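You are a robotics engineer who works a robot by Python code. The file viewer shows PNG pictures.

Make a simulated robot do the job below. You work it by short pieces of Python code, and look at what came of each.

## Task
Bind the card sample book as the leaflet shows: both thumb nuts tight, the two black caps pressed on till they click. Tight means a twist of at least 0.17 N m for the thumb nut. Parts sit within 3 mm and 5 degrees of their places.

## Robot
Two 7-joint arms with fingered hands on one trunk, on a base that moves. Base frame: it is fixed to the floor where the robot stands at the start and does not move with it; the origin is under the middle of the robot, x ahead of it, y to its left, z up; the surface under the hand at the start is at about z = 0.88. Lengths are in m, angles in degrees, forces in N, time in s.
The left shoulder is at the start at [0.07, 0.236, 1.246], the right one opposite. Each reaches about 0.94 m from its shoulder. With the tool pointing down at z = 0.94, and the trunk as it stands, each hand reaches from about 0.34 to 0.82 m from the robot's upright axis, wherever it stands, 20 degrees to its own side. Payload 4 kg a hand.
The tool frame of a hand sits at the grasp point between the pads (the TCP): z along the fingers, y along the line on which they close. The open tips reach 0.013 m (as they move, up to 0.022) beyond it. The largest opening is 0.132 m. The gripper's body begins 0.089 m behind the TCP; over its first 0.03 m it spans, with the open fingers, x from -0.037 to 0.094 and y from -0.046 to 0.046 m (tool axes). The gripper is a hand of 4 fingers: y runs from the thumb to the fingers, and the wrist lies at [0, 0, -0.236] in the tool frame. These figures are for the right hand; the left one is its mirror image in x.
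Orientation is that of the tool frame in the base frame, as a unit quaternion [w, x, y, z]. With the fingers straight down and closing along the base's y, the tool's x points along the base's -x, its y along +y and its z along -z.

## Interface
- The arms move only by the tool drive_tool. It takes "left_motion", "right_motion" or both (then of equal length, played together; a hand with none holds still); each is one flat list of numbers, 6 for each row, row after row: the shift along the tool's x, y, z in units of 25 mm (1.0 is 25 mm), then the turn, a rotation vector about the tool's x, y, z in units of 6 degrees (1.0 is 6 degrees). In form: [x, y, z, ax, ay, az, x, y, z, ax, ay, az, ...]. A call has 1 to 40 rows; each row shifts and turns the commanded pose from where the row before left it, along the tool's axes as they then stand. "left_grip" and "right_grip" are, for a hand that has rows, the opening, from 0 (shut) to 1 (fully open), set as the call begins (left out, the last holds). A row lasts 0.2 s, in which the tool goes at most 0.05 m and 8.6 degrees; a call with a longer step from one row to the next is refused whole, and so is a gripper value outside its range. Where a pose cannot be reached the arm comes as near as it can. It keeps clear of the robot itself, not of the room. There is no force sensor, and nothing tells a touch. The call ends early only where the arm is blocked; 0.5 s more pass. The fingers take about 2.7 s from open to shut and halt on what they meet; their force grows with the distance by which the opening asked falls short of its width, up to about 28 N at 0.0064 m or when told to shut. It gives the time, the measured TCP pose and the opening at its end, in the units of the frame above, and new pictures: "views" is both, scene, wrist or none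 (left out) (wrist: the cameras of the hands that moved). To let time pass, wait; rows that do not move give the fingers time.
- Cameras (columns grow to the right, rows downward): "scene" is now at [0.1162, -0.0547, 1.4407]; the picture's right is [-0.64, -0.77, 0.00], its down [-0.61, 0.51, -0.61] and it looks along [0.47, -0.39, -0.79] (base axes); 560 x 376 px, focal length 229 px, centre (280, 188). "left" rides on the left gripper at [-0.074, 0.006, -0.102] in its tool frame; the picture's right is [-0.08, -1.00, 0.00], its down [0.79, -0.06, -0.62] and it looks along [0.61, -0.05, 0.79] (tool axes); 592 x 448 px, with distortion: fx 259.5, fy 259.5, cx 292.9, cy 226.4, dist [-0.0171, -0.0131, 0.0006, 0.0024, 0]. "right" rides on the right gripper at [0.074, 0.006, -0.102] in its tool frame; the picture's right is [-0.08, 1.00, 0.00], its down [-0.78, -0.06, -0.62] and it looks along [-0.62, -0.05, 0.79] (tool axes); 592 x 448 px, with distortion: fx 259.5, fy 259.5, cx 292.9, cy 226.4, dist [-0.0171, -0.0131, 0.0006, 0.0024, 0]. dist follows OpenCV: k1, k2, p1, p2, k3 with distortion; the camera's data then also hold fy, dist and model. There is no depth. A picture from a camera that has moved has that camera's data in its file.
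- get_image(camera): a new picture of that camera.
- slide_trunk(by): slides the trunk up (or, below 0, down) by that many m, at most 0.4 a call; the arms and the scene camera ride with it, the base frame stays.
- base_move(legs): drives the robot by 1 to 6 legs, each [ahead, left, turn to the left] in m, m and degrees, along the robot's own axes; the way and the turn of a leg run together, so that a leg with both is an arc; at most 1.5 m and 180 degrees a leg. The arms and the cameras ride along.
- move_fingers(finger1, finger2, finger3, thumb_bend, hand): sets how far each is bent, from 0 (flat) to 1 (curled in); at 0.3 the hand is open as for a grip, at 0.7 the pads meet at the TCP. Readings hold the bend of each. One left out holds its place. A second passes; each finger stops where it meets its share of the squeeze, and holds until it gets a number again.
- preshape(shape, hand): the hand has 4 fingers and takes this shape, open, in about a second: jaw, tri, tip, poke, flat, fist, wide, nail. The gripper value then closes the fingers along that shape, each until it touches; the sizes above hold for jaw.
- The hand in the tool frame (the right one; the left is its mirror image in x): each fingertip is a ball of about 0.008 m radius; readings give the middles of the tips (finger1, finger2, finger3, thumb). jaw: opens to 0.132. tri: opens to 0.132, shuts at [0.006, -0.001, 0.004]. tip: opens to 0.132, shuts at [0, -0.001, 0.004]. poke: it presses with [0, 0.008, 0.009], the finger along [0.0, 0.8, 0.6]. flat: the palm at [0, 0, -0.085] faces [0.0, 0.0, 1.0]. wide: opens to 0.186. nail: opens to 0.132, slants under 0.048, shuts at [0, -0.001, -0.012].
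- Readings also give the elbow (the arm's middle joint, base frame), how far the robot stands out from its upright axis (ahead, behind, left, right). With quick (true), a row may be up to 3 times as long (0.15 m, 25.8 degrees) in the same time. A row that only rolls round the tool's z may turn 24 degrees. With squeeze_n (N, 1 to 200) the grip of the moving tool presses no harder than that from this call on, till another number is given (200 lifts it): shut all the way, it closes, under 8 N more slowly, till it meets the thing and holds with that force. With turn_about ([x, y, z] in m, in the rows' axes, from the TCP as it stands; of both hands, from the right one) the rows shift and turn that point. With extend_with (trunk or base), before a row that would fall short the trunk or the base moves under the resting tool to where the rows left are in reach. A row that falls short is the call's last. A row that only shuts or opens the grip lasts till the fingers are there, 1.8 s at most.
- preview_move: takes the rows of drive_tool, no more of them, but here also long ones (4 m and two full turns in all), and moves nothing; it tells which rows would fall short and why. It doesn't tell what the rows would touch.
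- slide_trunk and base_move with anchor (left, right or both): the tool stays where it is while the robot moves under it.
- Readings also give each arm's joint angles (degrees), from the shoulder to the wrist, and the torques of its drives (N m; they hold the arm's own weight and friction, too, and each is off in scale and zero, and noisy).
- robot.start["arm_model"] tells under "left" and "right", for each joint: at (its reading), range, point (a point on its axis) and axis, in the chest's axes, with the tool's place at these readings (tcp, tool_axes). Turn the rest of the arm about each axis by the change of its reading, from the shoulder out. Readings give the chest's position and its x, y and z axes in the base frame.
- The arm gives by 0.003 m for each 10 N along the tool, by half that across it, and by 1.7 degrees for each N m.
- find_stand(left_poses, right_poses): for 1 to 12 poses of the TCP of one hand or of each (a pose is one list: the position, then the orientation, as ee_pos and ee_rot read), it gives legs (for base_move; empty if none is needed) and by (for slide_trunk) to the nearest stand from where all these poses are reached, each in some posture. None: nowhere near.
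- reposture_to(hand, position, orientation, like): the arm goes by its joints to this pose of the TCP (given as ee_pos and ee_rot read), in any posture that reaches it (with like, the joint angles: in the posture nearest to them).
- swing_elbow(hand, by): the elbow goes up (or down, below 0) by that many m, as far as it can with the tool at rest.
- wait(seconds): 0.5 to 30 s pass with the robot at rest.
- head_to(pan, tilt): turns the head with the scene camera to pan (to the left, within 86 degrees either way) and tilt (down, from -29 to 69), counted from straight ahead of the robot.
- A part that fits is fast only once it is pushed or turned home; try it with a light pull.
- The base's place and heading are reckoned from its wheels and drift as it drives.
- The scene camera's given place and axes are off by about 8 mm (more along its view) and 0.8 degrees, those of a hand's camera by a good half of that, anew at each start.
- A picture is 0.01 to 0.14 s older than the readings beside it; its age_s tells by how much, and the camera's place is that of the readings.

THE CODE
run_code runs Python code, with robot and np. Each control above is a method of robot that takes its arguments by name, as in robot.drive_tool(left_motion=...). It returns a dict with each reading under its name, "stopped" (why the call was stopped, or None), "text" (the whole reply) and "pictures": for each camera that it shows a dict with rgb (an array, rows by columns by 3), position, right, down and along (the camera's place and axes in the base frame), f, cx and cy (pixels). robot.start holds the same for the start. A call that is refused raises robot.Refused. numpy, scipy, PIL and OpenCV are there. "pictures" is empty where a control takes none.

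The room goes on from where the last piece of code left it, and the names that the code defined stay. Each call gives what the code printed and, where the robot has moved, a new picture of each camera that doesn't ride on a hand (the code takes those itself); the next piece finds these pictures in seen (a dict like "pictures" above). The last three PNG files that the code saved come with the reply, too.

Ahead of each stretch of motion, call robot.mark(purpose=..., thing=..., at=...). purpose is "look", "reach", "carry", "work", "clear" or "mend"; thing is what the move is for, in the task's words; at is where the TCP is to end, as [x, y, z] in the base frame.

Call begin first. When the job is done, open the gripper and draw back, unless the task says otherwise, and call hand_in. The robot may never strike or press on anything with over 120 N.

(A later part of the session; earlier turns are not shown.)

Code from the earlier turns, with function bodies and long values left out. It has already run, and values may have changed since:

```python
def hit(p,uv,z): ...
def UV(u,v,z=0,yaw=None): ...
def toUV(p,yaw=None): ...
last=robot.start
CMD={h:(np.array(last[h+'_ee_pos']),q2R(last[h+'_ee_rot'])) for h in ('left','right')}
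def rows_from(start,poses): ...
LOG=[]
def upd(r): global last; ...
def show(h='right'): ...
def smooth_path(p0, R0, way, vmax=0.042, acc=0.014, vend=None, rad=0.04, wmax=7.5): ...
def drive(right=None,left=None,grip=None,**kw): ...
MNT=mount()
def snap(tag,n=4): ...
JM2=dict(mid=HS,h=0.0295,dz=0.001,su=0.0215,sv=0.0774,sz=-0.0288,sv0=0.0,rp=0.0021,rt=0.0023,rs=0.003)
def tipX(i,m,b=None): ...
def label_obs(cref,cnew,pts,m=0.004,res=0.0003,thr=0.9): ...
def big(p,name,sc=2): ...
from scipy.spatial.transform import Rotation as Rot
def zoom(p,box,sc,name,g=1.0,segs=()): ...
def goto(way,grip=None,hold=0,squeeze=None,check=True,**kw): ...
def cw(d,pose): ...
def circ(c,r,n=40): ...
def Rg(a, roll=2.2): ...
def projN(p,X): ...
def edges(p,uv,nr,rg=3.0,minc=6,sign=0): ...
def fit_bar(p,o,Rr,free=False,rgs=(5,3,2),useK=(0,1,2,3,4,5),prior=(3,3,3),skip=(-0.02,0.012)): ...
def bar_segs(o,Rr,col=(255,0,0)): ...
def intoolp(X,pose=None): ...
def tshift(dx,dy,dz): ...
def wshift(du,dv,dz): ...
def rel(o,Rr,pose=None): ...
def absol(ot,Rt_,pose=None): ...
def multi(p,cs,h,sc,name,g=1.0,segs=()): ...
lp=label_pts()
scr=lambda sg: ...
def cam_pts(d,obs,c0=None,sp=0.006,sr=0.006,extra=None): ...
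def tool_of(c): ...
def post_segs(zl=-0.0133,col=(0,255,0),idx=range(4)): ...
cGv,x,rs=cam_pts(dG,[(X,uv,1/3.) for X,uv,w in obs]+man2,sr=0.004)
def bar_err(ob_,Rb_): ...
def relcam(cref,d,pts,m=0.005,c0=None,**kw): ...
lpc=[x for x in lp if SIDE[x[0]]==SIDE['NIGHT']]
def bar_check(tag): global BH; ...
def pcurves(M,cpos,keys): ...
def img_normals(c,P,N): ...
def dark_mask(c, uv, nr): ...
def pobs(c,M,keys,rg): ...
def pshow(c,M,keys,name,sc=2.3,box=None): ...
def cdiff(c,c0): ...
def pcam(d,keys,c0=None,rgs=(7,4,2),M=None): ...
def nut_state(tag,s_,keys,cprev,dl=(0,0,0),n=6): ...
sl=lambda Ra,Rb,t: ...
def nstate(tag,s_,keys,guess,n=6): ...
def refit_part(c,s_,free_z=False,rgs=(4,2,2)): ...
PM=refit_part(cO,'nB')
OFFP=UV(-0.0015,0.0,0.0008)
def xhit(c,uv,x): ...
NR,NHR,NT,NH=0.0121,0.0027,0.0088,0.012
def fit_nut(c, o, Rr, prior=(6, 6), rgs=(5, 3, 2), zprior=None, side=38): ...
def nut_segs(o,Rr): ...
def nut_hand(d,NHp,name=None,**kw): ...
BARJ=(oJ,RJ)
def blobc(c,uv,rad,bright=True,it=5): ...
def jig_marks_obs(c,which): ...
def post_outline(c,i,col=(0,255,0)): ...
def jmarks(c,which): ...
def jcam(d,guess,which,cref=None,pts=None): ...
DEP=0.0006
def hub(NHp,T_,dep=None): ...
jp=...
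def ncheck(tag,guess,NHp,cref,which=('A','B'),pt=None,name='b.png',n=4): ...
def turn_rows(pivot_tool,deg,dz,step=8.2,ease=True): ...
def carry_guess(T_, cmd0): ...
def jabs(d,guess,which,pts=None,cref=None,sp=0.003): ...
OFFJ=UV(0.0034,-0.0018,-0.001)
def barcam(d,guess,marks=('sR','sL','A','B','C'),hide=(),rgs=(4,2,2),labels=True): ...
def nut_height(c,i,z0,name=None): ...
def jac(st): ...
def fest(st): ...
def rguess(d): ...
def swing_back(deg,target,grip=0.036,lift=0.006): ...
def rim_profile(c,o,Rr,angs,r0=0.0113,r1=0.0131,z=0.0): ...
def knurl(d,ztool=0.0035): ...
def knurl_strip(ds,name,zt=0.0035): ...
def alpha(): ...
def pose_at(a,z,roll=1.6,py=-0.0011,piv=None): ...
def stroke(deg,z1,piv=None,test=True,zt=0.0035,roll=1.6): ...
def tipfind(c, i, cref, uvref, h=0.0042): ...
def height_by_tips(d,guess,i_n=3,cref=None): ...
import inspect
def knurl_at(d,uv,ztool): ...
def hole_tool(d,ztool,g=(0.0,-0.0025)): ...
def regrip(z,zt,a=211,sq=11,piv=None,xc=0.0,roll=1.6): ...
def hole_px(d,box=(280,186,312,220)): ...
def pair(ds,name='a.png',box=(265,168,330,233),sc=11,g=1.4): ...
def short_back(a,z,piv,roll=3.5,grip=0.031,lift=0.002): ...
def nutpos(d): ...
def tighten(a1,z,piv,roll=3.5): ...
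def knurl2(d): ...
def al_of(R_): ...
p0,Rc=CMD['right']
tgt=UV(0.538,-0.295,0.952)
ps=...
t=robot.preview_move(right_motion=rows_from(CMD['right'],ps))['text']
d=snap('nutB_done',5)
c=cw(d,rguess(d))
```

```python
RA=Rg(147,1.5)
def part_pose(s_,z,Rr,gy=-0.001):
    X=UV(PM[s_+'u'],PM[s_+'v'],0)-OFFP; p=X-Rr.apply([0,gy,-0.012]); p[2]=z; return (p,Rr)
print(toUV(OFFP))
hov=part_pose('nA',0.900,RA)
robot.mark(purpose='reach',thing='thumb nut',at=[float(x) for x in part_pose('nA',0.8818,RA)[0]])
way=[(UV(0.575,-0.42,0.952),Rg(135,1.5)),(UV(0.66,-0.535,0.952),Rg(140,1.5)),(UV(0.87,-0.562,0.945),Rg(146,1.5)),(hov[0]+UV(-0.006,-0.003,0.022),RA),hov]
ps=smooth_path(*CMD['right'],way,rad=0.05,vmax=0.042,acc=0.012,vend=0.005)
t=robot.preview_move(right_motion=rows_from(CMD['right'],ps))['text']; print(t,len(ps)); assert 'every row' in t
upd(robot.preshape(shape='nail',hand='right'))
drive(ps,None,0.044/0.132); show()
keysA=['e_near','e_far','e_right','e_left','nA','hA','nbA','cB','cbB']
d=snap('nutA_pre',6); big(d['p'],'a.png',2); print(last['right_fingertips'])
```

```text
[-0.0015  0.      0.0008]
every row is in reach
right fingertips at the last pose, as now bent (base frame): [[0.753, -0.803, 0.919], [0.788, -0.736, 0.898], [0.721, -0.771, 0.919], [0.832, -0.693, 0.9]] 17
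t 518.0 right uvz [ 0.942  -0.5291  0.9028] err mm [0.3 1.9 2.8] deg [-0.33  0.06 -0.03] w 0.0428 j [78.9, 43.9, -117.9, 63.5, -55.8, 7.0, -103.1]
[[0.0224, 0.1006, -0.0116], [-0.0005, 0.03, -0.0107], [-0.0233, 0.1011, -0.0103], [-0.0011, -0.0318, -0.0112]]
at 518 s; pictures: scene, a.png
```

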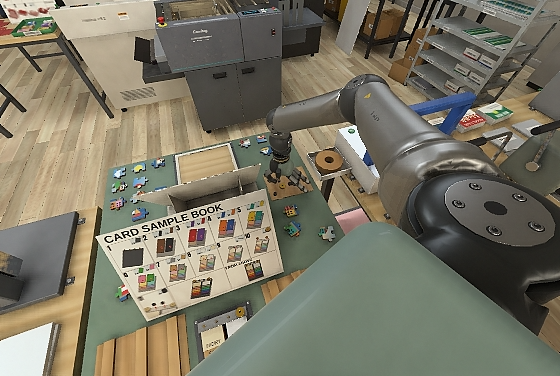

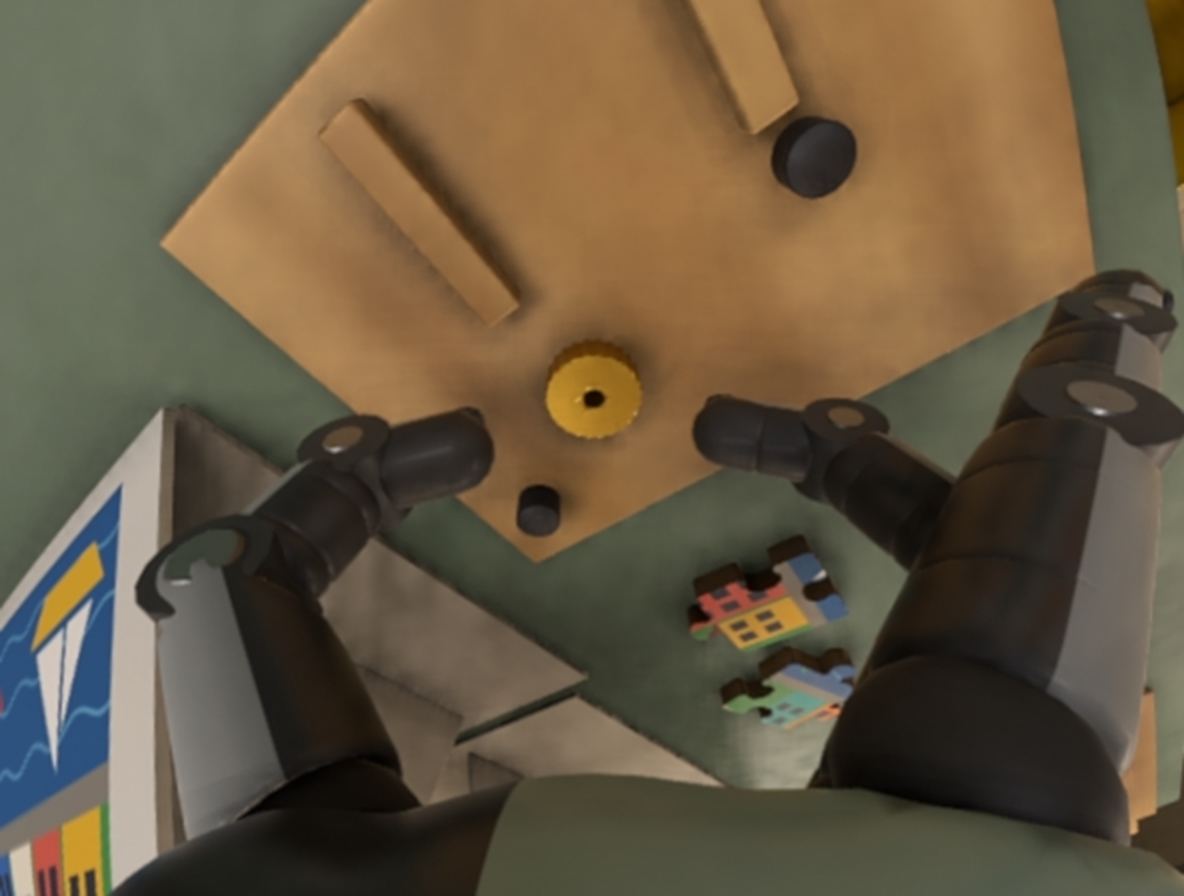

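```python
keysA=['e_near','e_far','e_right','e_left','nA','hA','nbA','cB','cbB','cA','cbA']
g=(np.array(last['right_ee_pos'])+OFFP,RA); c=pcam(d,keysA,cw(d,g)); T_=tool_of(c)
print('tool model',toUV(T_[0]).round(4),'model-cmd',(toUV(T_[0]-CMD['right'][0])*1000).round(1),'model-read',(toUV(T_[0]-np.array(last['right_ee_pos']))*1000).round(1),np.degrees(toUV((T_[1]*RA.inv()).as_rotvec())).round(2))
for s_ in ('nA','cA','cB'): M=refit_part(c,s_)
print('nut top in tool',(intoolp(UV(PM['nAu'],PM['nAv'],PM['nz']),T_)*1000).round(2))
pshow(c,PM,keysA,'a.png',3,(140,30,520,300)); cPA=c
```

```text
pcam [ 0.0013 -0.0014 -0.0008 -0.0041  0.0101 -0.0055] 0.23 165
tool model [ 0.9413 -0.5305  0.9031] model-cmd [-0.4  0.5  3.1] model-read [-0.7 -1.4  0.3] [-0.35  0.52 -0.31]
nA shift [0.03 0.15 0.  ] 0.13 48
cA shift [-0.35 -0.12  0.  ] 0.15 26
cB shift [-0.03 -0.17  0.  ] 0.11 26
nut top in tool [-0.65 -0.55  6.66]
at 518 s; pictures: a.png
```

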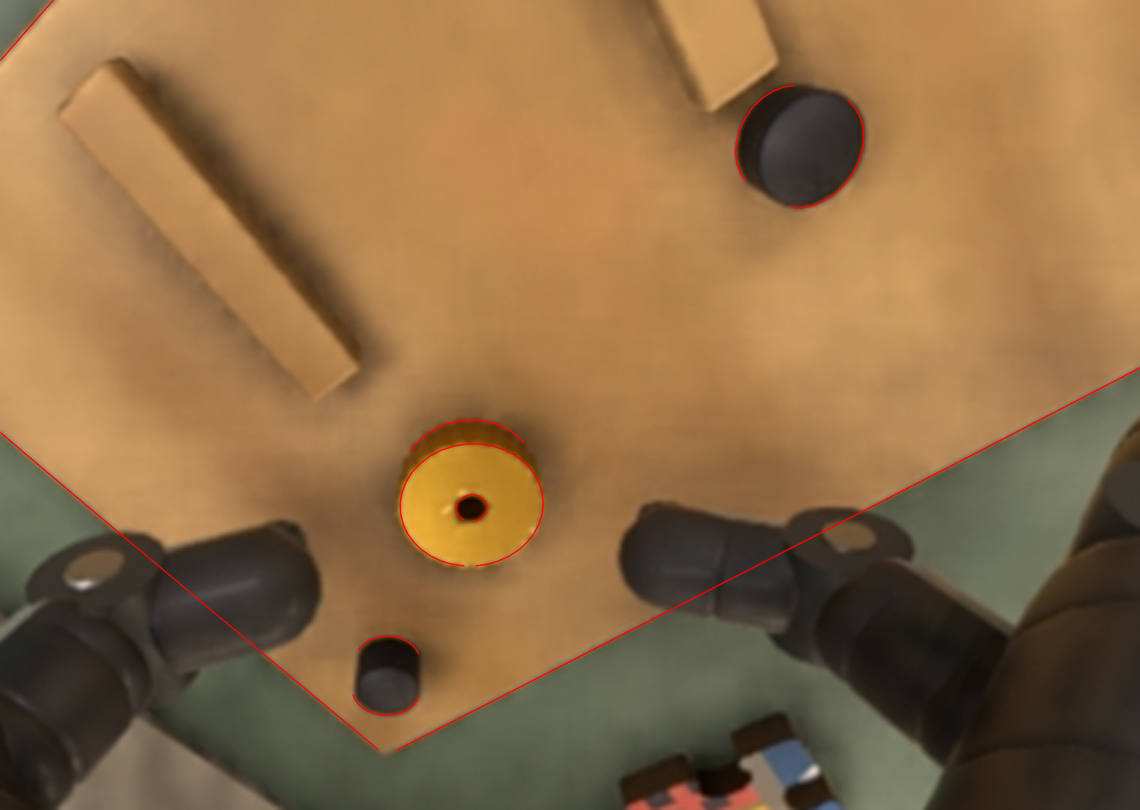

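```python
p0,Rc=CMD['right']; p1=p0+Rc.apply([-0.0004,0,0]); p1[2]=0.8812
drive([(p0+(p1-p0)*b,Rc) for b in (0.2,0.5,0.75,0.92,1)]); show(); print(last['right_joint torques'])
d,c=nstate('nutA_open','nA',['e_near','e_far','e_left','nA','hA','nbA','cB','cbB','cA','cbA'],(np.array(last['right_ee_pos'])+UV(-0.0007,-0.0014,0.0003),RA)); M=refit_part(c,'nA')
pshow(c,PM,keysA,'a.png',4,(150,110,450,320))
```

```text
t 519.3 right uvz [ 0.9416 -0.5297  0.8859] err mm [0.2 1.1 4.7] deg [-0.33  0.06 -0.03] w 0.0428 j [76.6, 42.4, -118.1, 60.5, -54.0, 7.7, -103.7]
[21.43, 0.91, 6.21, -0.38, -0.05, 0.06, 0.08]
pcam [ 0.0002 -0.0003 -0.0014 -0.0012  0.0096 -0.0059] 0.21 149
nA top in tool [ -0.45  -1.12 -11.33] [[0.0224, 0.1006, -0.0116], [-0.0005, 0.03, -0.0107], [-0.0233, 0.1011, -0.0103], [-0.0011, -0.0318, -0.0112]]
ball heights [np.float64(12.56), np.float64(10.9)]
nA shift [0.04 0.07 0.  ] 0.19 48
at 519 s; pictures: scene, a.png
```

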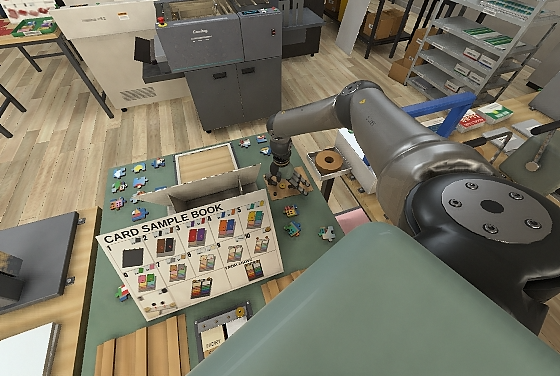

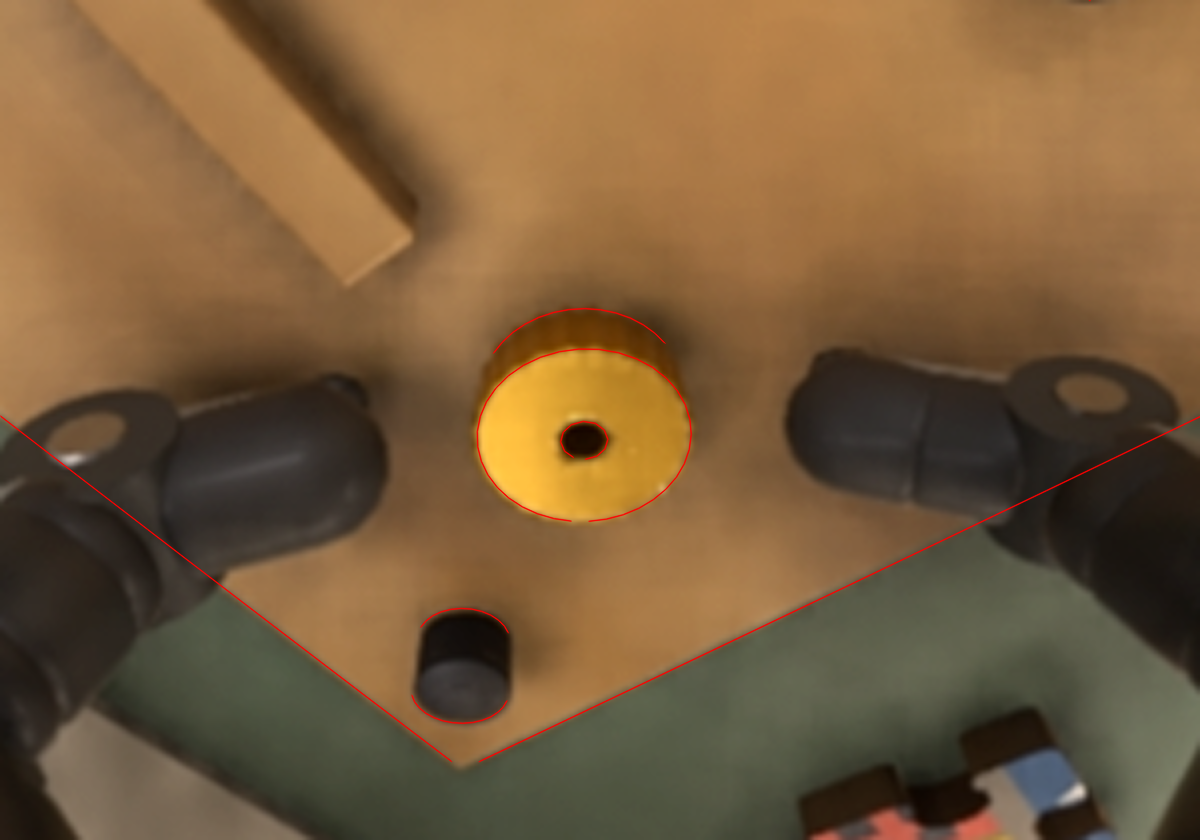

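```python
RA2=Rg(147,-0.7); p0,Rc=CMD['right']
p1=p0+Rc.apply([-0.0002,0,-0.012])-RA2.apply([0,0,-0.012]); p1[2]=0.8792
drive([(p1,RA2)]); show()
d,c=nstate('nutA_open2','nA',['e_near','e_far','e_left','nA','hA','nbA','cB','cbB','cA','cbA'],(np.array(last['right_ee_pos'])+UV(-0.0005,-0.0017,-0.0008),RA2)); print(last['right_joint torques'])
```

```text
t 520.0 right uvz [ 0.9421 -0.5309  0.8847] err mm [ 0.6 -0.6  5.5] deg [-0.4   0.11 -0.18] w 0.0428 j [76.2, 44.3, -117.4, 62.5, -51.9, 7.0, -103.9]
pcam [ 0.0003  0.0015 -0.0015 -0.0023  0.0102 -0.0059] 0.24 151
nA top in tool [ -0.71  -1.17 -13.7 ] [[0.0224, 0.1006, -0.0116], [-0.0005, 0.03, -0.0107], [-0.0233, 0.1011, -0.0103], [-0.0011, -0.0318, -0.0112]]
ball heights [np.float64(9.05), np.float64(9.65)]
[21.6, 1.48, 6.69, 0.25, -0.09, -0.04, 0.12]
at 520 s; pictures: scene
```

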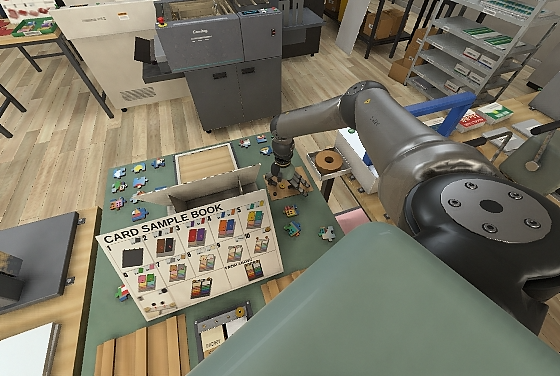

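```python
drive([CMD['right']],None,0.0,squeeze_n=4); show(); print(last['right_fingertips'],last['right_bend'],last['right_joint torques'])
d=snap('nutA_grip',5)
N0=(np.array([-0.0006,-0.003,-0.0145]),Rot.from_euler('x',180,degrees=True))
NA=nut_hand(d,N0,'b.png')
```

```text
t 521.8 right uvz [ 0.9419 -0.531   0.885 ] err mm [ 0.4 -0.7  5.8] deg [-0.52  0.14 -0.18] w 0.0199 j [76.2, 44.2, -117.5, 62.4, -52.0, 7.0, -103.8]
[[0.0239, 0.0968, -0.0071], [-0.0001, 0.0158, -0.0103], [-0.0234, 0.0932, -0.0047], [-0.0001, -0.0224, -0.0127]] [0.07, 0.71, 0.1, 0.51] [21.39, 0.49, 6.37, -0.03, 0.16, 0.08, 0.13]
nutA_grip nut top in tool [ -0.55  -3.19 -13.74] axis tool [-0.6 -0.2] axis uv [-0.8 -0.1] 0.16 hole px [[290.95 223.31]]
at 522 s; pictures: scene, b.png
```

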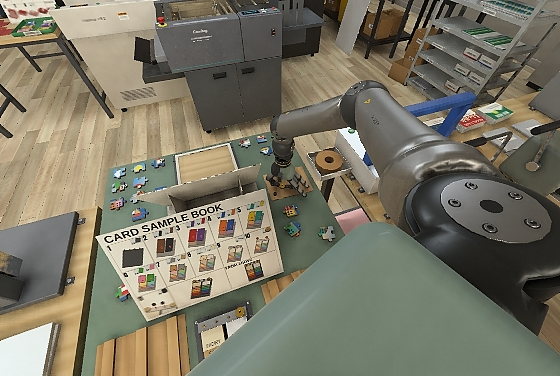

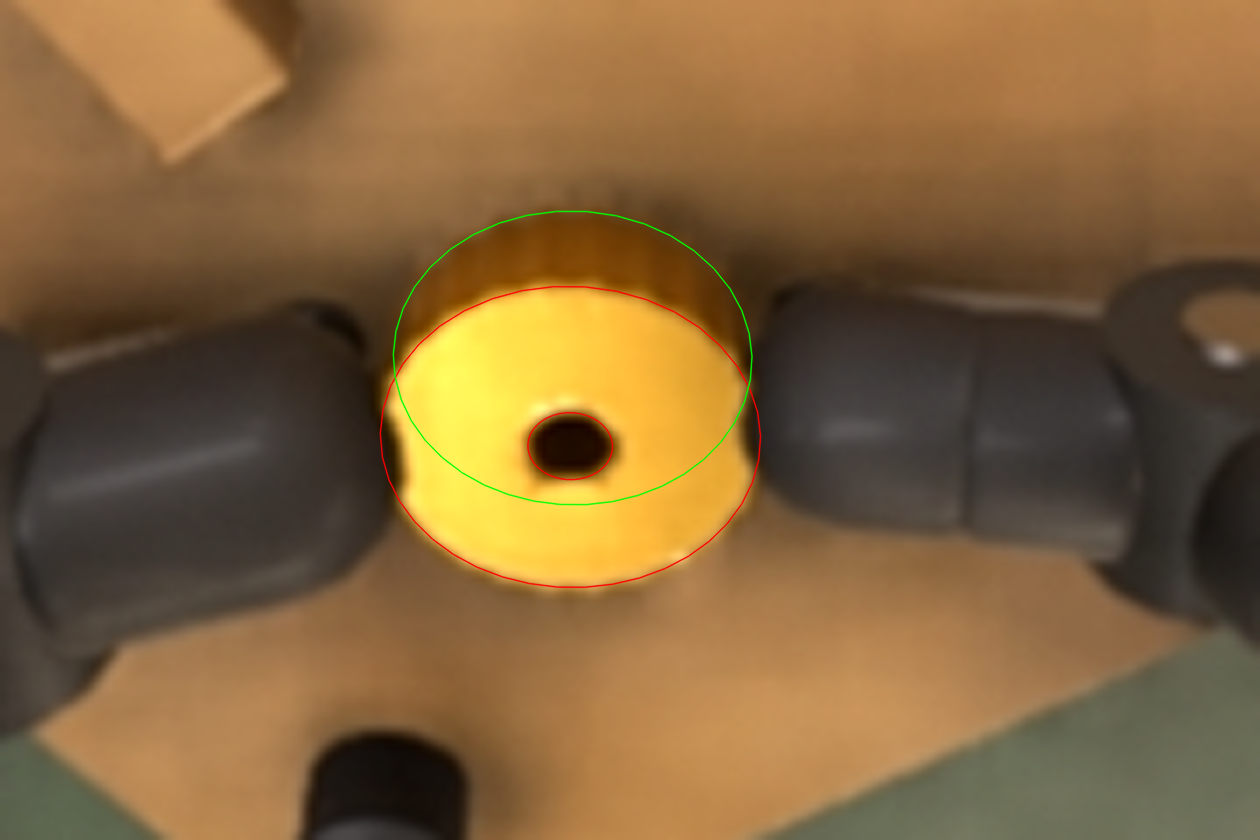

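```python
robot.mark(purpose='carry',thing='thumb nut',at=[float(x) for x in UV(0.541,-0.158,0.911)])
p0,Rc=CMD['right']
drive([(p0+UV(du,dv,z),Rc) for du,dv,z in ((0,0,0.004),(0,0,0.011),(0,0,0.019),(-0.001,-0.001,0.027),(-0.003,-0.002,0.033))]); show(); print(last['right_fingertips'],last['right_bend'])
d=snap('nutA_lift',5); NA=nut_hand(d,NA,'b.png')
```

```text
t 523.3 right uvz [ 0.9366 -0.5327  0.918 ] err mm [-1.8 -0.4  5.8] deg [-0.4   0.11 -0.18] w 0.0195 j [80.3, 48.2, -116.7, 69.2, -55.5, 5.2, -102.8]
[[0.0231, 0.0931, -0.0039], [-0.0001, 0.0158, -0.0103], [-0.0233, 0.0884, -0.0007], [-0.0001, -0.0224, -0.0127]] [0.11, 0.71, 0.14, 0.51]
nutA_lift nut top in tool [ -0.3  -2.9 -13.8] axis tool [-0.8 -0.5] axis uv [-0.7  0.3] 0.21 hole px [[291.55 222.91]]
at 523 s; pictures: scene, b.png
```

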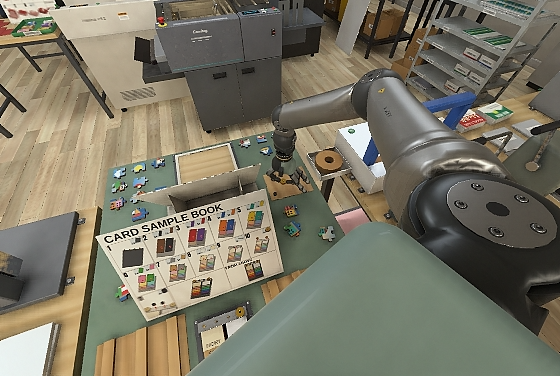

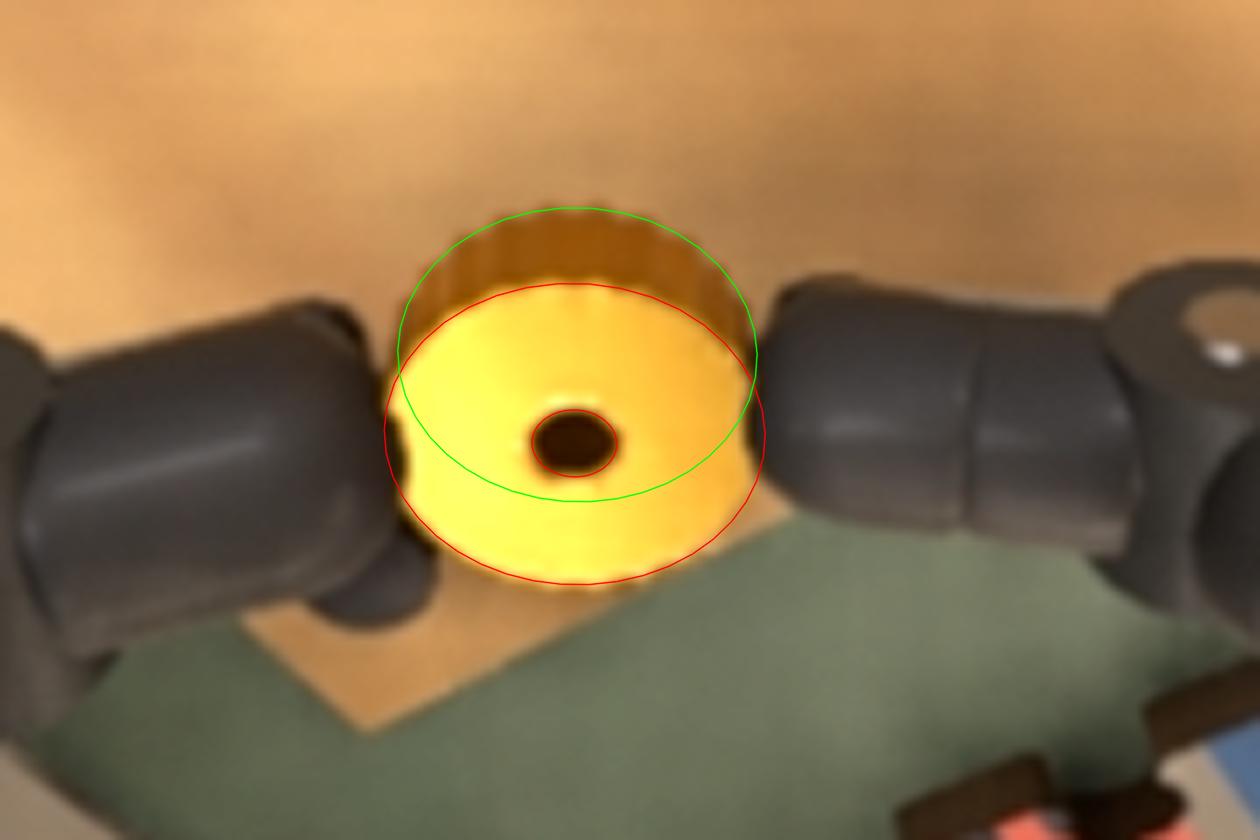

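```python
CMD['right']=(CMD['right'][0]+[0,0,0.005],CMD['right'][1])
PT0=tipX(0,JM2); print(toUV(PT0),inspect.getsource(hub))
RP=Rg(125,-0.7)
def nut_over(N_,Rr,X,gap,off=None):
    off=OFFJ if off is None else off
    hb=N_[0]+N_[1].apply([0,0,-0.0118]); return (X+[0,0,gap]-Rr.apply(hb)-off,Rr)
hov=nut_over(NA,RP,PT0,0.021); print(toUV(hov[0]))
way=[(UV(0.88,-0.565,0.942),Rg(145,-0.7)),(UV(0.66,-0.55,0.952),Rg(138,-0.7)),(UV(0.565,-0.44,0.955),Rg(132,-0.7)),(UV(0.54,-0.29,0.955),Rg(127,-0.7)),(hov[0]+UV(0,-0.012,0.008),RP),hov]
goto(way,rad=0.05,vmax=0.042,acc=0.012,vend=0.006)
d=snap('nutA_hov',6); NA=nut_hand(d,NA); big(d['p'],'a.png',2); print(last['right_fingertips'])
```

```text
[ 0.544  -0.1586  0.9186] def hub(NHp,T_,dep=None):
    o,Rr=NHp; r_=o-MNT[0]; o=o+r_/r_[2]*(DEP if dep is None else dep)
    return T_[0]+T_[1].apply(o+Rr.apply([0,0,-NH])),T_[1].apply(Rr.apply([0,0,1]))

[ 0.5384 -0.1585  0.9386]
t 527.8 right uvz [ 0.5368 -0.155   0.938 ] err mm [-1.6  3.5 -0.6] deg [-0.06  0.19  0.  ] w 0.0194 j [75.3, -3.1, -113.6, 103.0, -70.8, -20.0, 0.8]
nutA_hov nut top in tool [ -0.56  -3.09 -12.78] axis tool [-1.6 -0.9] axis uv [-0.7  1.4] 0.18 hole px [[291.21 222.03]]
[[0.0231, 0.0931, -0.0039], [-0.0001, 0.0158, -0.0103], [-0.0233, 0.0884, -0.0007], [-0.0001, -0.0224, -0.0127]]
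at 528 s; pictures: scene, a.png
```

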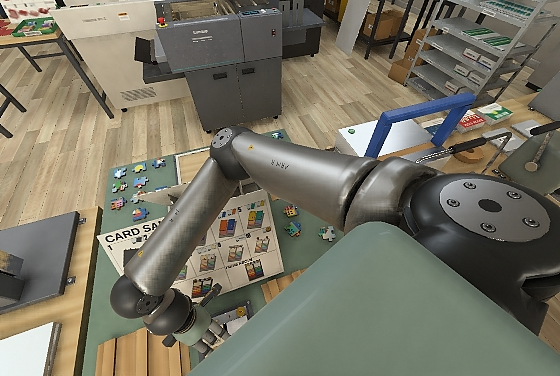

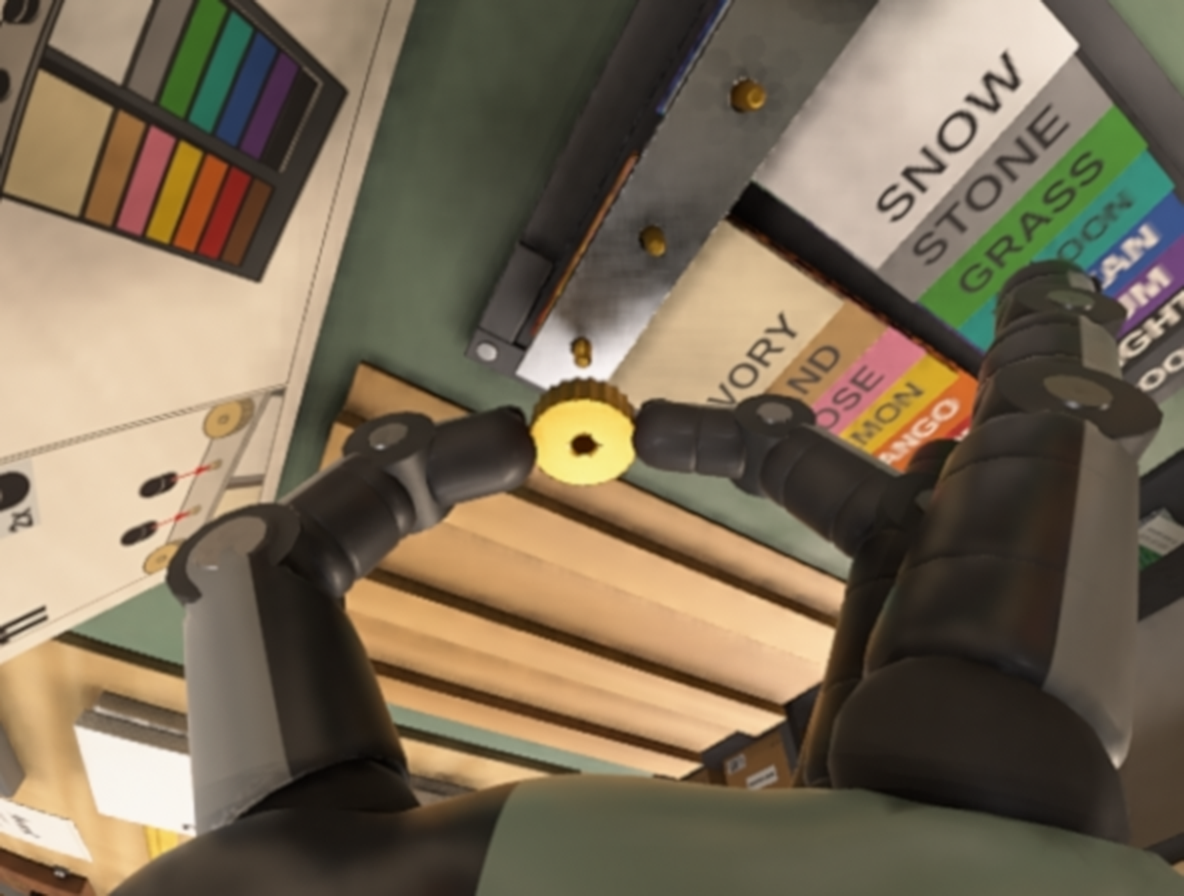

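```python
print(NH,DEP,MNT,len(lp),len(lpc),len(jp),[k for k,_ in lp],[k for k,_ in lpc])
g=rguess(d); T0=(g[0],g[1])
c=barcam(d,g,marks=('sL',),hide=[(T0[0]+T0[1].apply(NA[0]+[0,0,0.004]),0.016)]); T_=tool_of(c)
print('model-read',(toUV(T_[0]-np.array(d['st']['right_ee_pos']))*1000).round(1),np.degrees(toUV((T_[1]*RP.inv()).as_rotvec())).round(2))
sg=bar_segs(*BARJ)+sum([post_outline(c,i) for i in range(3)],[])+[(circ(scr(1),0.003),(0,255,0))]
zoom(c,(225,20,405,250),5,'a.png',1.3,sg)
multi(c,[projN(c,tipX(i,JM2)-[0,0,0.003])[0] for i in range(3)],14,15,'b.png',1.4,sg)
zoom(c,(250,170,335,255),12,'c.png',1.1,[(T_[0]+T_[1].apply(s[0]),s[1]) for s in nut_segs(*NA)])
```

```text
0.012 0.0006 (array([ 0.069 ,  0.004 , -0.1061]), Rotation.from_matrix(array([[-0.0784, -0.788 , -0.6106],
                            [ 0.9969, -0.0566, -0.0549],
                            [ 0.0087, -0.613 ,  0.79  ]]))) 42 21 2 ['BARK', 'BARK', 'BARK', 'NIGHT', 'NIGHT', 'NIGHT', 'CHERRY', 'CHERRY', 'CHERRY', 'PLUM', 'PLUM', 'PLUM', 'MANGO', 'MANGO', 'MANGO', 'OCEAN', 'OCEAN', 'OCEAN', 'LEMON', 'LEMON', 'LEMON', 'LAGOON', 'LAGOON', 'LAGOON', 'ROSE', 'ROSE', 'ROSE', 'GRASS', 'GRASS', 'GRASS', 'SAND', 'SAND', 'SAND', 'STONE', 'STONE', 'STONE', 'IVORY', 'IVORY', 'IVORY', 'SNOW', 'SNOW', 'SNOW'] ['NIGHT', 'NIGHT', 'NIGHT', 'PLUM', 'PLUM', 'PLUM', 'OCEAN', 'OCEAN', 'OCEAN', 'LAGOON', 'LAGOON', 'LAGOON', 'GRASS', 'GRASS', 'GRASS', 'STONE', 'STONE', 'STONE', 'SNOW', 'SNOW', 'SNOW']
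barcam 58 9 [-3.4 -0.9 -0.5  8.5 -7.6  5.7] 0.33
model-read [ 0.9 -2.7 -1.3] [ 0.57 -0.32  0.33]
at 528 s; pictures: a.png, b.png, c.png
```

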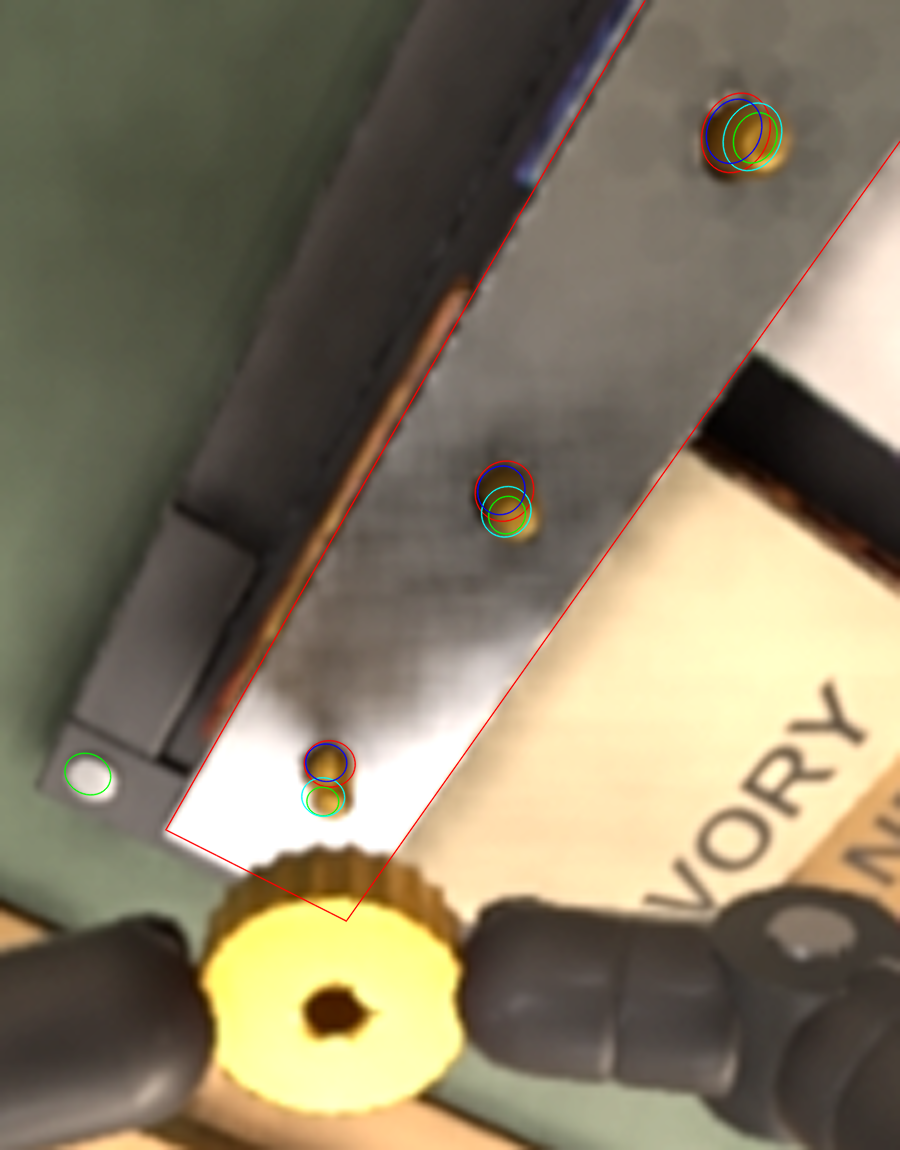

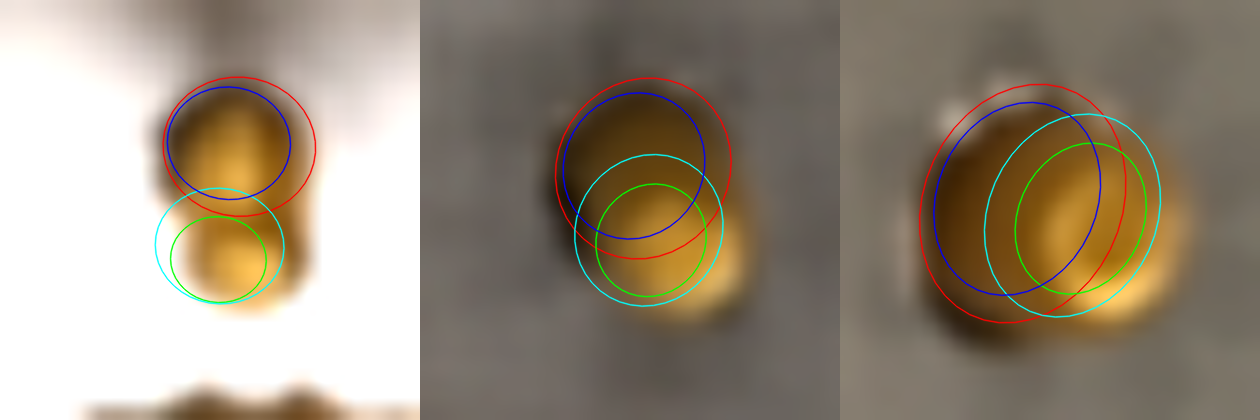

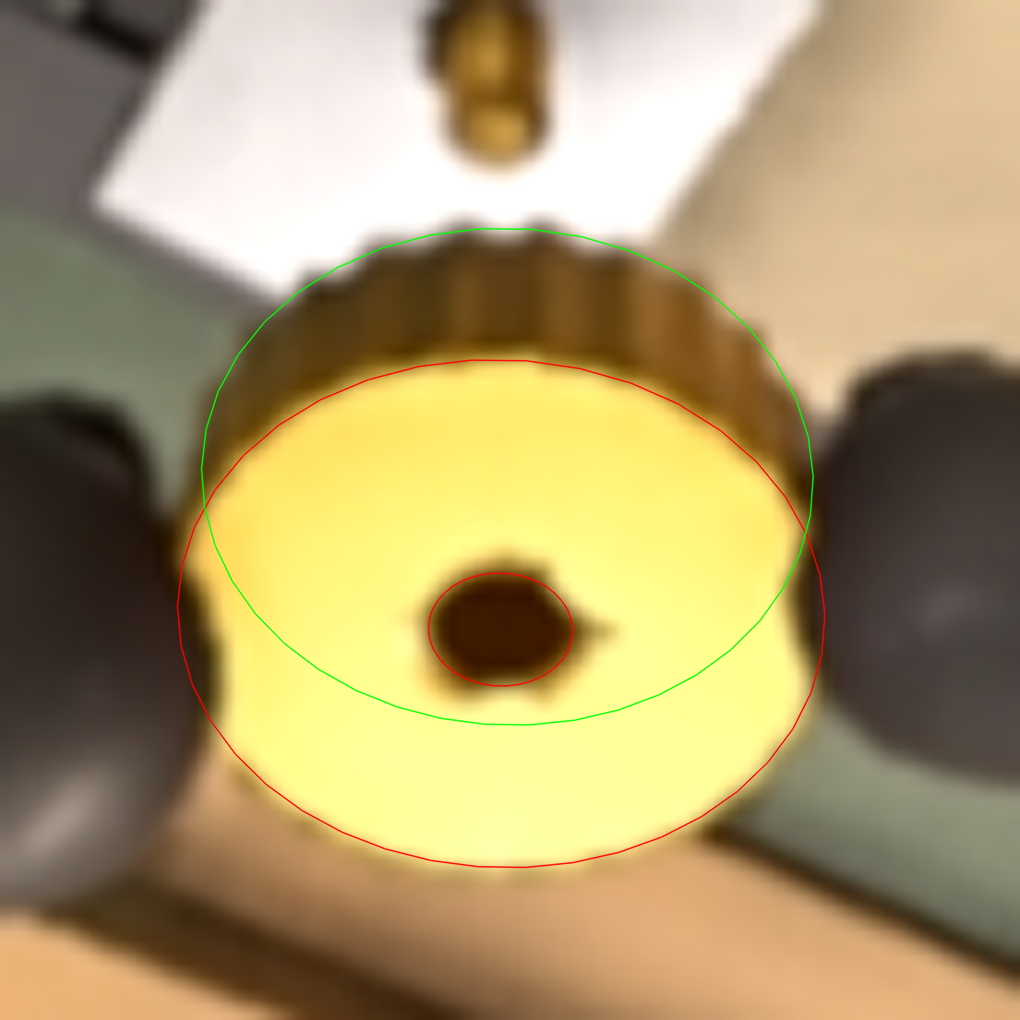

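```python
offs=[(1.8,0.3),(1.6,1.2),(2.0,1.2)]
tips=[projN(c,tipX(i,JM2))[0]+np.array(offs[i]) for i in range(3)]; print(np.round(tips,2))
sl_=blobc(c,projN(c,scr(1))[0],0.003*259.5/((scr(1)-c['position'])@c['along']))
lo=label_obs(cGv,c,lpc,m=0.003); print([(k,np.round(uv-projN(c,X)[0],1).tolist()) for k,X,uv in lo], sl_-projN(c,scr(1))[0])
ob=[(tipX(i,JM2),tips[i],1/0.3) for i in range(3)]+[(scr(1),sl_,1/1.0)]+[(X,uv,1/0.8) for k,X,uv in lo]
c2,x,rs=cam_pts(d,ob,c0=cw(d,g),sp=0.003,sr=0.005); print(rs.round(1).tolist()); T2=tool_of(c2)
print('model-read',(toUV(T2[0]-np.array(d['st']['right_ee_pos']))*1000).round(1),np.degrees(toUV((T2[1]*RP.inv()).as_rotvec())).round(2))
NAk=(NA[0].copy(),NA[1]); 
for dep in (0,-0.001):
    hb,ax=hub(NA,T2,dep); print('hub-tip',(toUV(hb-PT0)*1000).round(2),'tool',(T2[1].inv().apply(hb-PT0)*1000).round(2),np.degrees(toUV(ax)[:2]).round(1))
sg=sum([post_outline(c2,i) for i in range(3)],[])
multi(c2,[projN(c2,tipX(i,JM2)-[0,0,0.003])[0] for i in range(3)],14,15,'b.png',1.2,sg); cH0=c2; dH0=d
```

```text
[[290.86 180.13]
 [327.5  123.75]
 [377.54  48.31]]
[('GRASS', [-0.6, 0.0]), ('GRASS', [-0.1, -0.1]), ('GRASS', [0.2, -0.1]), ('STONE', [0.2, -0.0]), ('STONE', [0.6, 0.0]), ('STONE', [0.9, -0.0]), ('SNOW', [-0.0, 0.3]), ('SNOW', [0.4, 0.2])] [1.044 1.388]
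[[0.1, 0.6], [0.2, -0.3], [-0.3, -0.1], [0.1, -0.3], [0.3, -0.1], [0.1, 0.0], [-0.0, -0.0], [-0.3, 0.3], [-0.4, 0.1], [-0.4, 0.1], [0.5, 0.2], [0.3, 0.2]]
model-read [ 2.1 -2.5 -1.4] [0.23 0.07 0.17]
hub-tip [-2.88  2.92 18.84] tool [ -4.12   0.42 -18.83] [-0.6  1.2]
hub-tip [-2.52  2.25 19.84] tool [ -3.37   0.49 -19.83] [-0.6  1.2]
at 528 s; pictures: b.png
```

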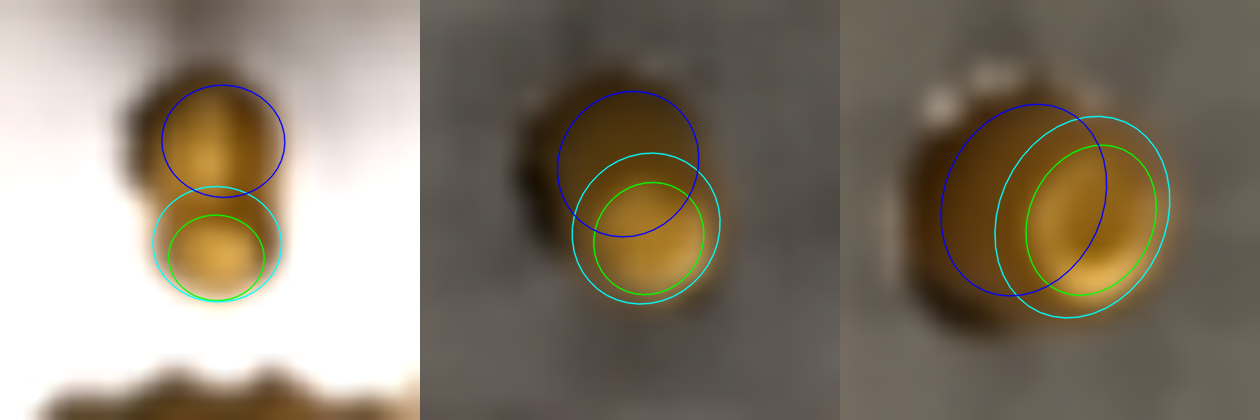

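```python
p0,Rc=CMD['right']; p1=p0+UV(0.0022,-0.0020,-0.0160)
drive([(p0+(p1-p0)*np.array([b2,b2,b]),Rc) for b,b2 in ((0.2,0.4),(0.55,0.8),(0.85,1),(1,1))]); show()
tref=[projN(cH0,tipX(i,JM2))[0] for i in range(4)]
def bookcam(d,idx,cref,tr,off=None,labs=None,sL=True,wt=0.15):
    off=UV(0.0021,-0.0025,-0.0014) if off is None else off
    g=(np.array(d['st']['right_ee_pos'])+off,CMD['right'][1]); c0=cw(d,g); c=c0
    for it in range(3):
        ob=[(X,uv,1/0.3) for k,X,uv in label_obs(cref,c,labs or lp,m=0.003)]; nl=len(ob)
        for i in idx:
            uv,sc=tipfind(c,i,cref,tr[i])
            if sc>0.7: ob.append((tipX(i,JM2),uv,1/wt))
        if sL:
            X=scr(1); ob.append((hit(cref,blobc(cref,projN(cref,X)[0],0.003*259.5/((X-cref['position'])@cref['along'])),X[2]),blobc(c,projN(c,X)[0],0.003*259.5/((X-c['position'])@c['along'])),1/0.3))
        c,x,rs=cam_pts(d,ob,c0=c0,sp=0.002,sr=0.005)
    T_=tool_of(c); print('bookcam',nl,len(ob),'res',np.abs(rs).max().round(2),np.median(np.abs(rs)).round(2),'model-read',(toUV(T_[0]-np.array(d['st']['right_ee_pos']))*1000).round(1),np.degrees(toUV((T_[1]*CMD['right'][1].inv()).as_rotvec())).round(2)); return c,T_
d=snap('nutA_over',6); NA=nut_hand(d,NA); c,T_=bookcam(d,(1,2),cH0,tref)
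for dep in (0,-0.001):
    hb,ax=hub(NA,T_,dep); print('hub-tip',(toUV(hb-PT0)*1000).round(2),'tool',(T_[1].inv().apply(hb-PT0)*1000).round(2),np.degrees(toUV(ax)[:2]).round(1))
zoom(c,(215,40,415,260),5,'a.png',1.2,sum([post_outline(c,i) for i in range(3)],[])); print(last['right_fingertips'])
```

```text
t 529.6 right uvz [ 0.5384 -0.1606  0.9181] err mm [-2.1 -0.1 -4.5] deg [-0.33 -0.19 -0.  ] w 0.0194 j [73.8, -2.9, -115.4, 101.4, -69.3, -21.5, -0.8]
nutA_over nut top in tool [ -0.71  -3.13 -12.61] axis tool [-0.7 -0.3] axis uv [-0.8  0.3] 0.14 hole px [[291.15 222.09]]
bookcam 6 9 res 0.17 0.04 model-read [ 3.  -1.5  1.5] [-0.07 -0.49  0.26]
hub-tip [-0.3  -1.23  1.61] tool [ 0.84  0.92 -1.62] [-1.3  0.4]
hub-tip [ 0.05 -1.89  2.61] tool [ 1.59  1.   -2.62] [-1.3  0.4]
[[0.0231, 0.0931, -0.0039], [-0.0001, 0.0158, -0.0103], [-0.0233, 0.0884, -0.0007], [-0.0001, -0.0224, -0.0127]]
at 530 s; pictures: scene, a.png
```

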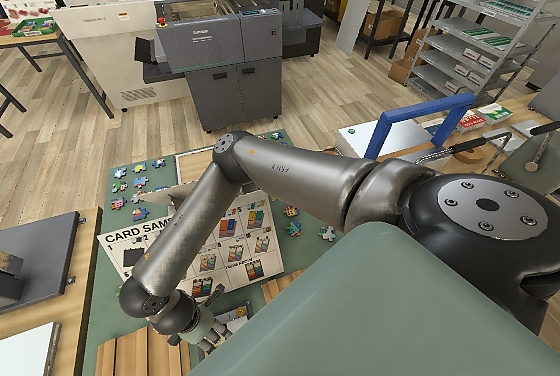

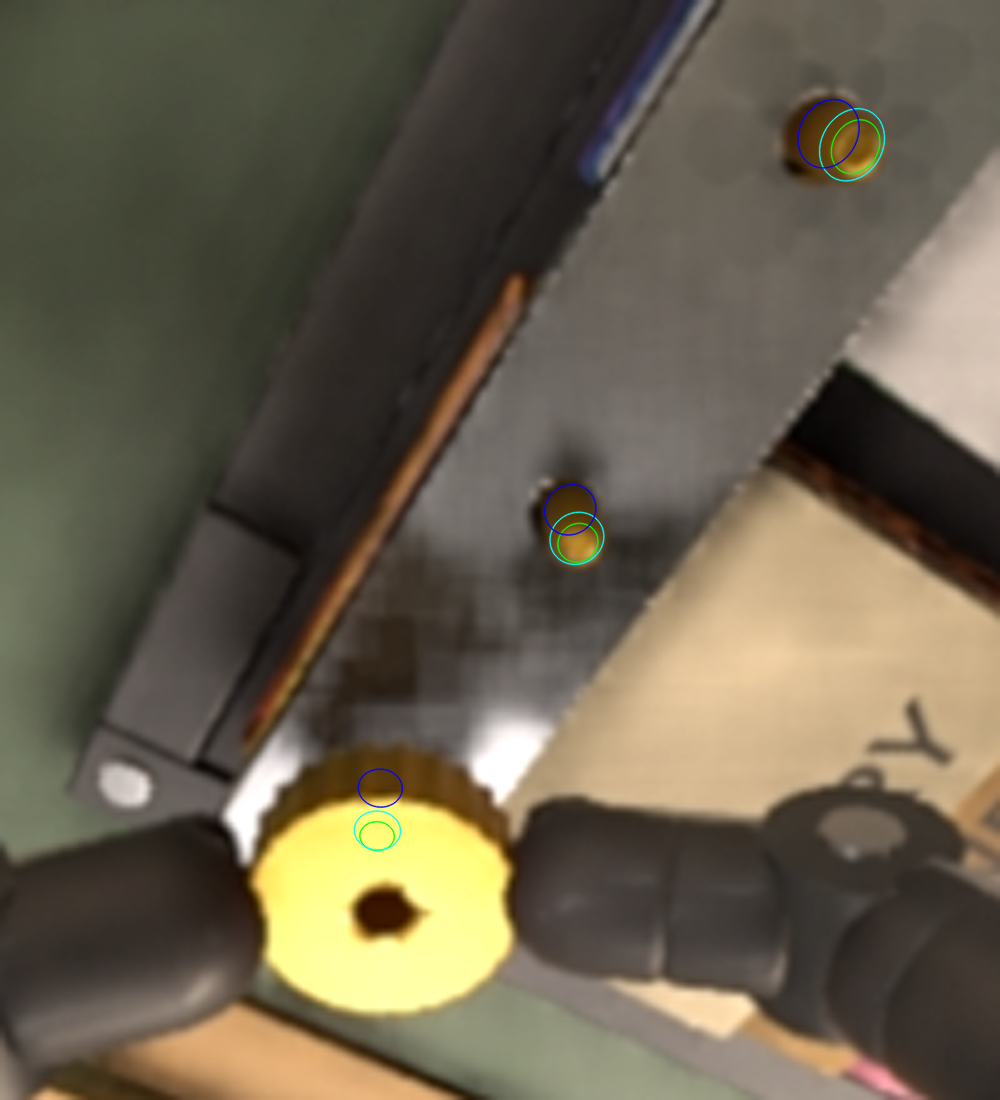

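```python
p0,Rc=CMD['right']; sh=UV(0.0001,0.0009,0)
drive([(p0+sh,Rc),(p0+sh+[0,0,-0.0015],Rc),(p0+sh+[0,0,-0.004],Rc)]); show()
def ncheck0(tag):
    global NA,c,T_,d
    d=snap(tag,6); NA=nut_hand(d,NA); c,T_=bookcam(d,(1,2),cH0,tref,off=UV(0.003,-0.0015,0.001))
    for dep in (0,-0.001):
        hb,ax=hub(NA,T_,dep); print('hub-tip',(toUV(hb-PT0)*1000).round(2),'tool',(T_[1].inv().apply(hb-PT0)*1000).round(2),np.degrees(toUV(ax)[:2]).round(1))
    zoom(c,(235,150,355,260),9,'a.png',1.1,sum([post_outline(c,i) for i in range(3)],[])); print(last['right_fingertips'],last['right_joint torques'])
ncheck0('nutA_on')
```

```text
t 530.5 right uvz [ 0.5391 -0.1613  0.9155] err mm [-1.5 -1.8 -3.1] deg [-0.33 -0.19 -0.  ] w 0.0194 j [73.4, -2.9, -115.7, 100.8, -68.9, -21.8, -1.4]
nutA_on nut top in tool [ -0.16  -3.11 -13.59] axis tool [6.6 0. ] axis uv [ 3.2 -5.8] 0.15 hole px [[291.07 222.4 ]]
bookcam 4 7 res 0.25 0.09 model-read [ 2.8 -1.1 -0.1] [-0.18 -0.72  0.25]
hub-tip [-0.38 -0.83 -1.46] tool [0.45 0.82 1.45] [ 2.5 -5.6]
hub-tip [-0.03 -1.49 -0.46] tool [1.2  0.9  0.45] [ 2.5 -5.6]
[[0.0231, 0.0931, -0.0039], [-0.0001, 0.0158, -0.0103], [-0.0233, 0.0884, -0.0007], [-0.0001, -0.0224, -0.0127]] [16.48, -4.28, 7.76, 4.17, -0.06, 0.18, 0.07]
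at 531 s; pictures: scene, a.png
```

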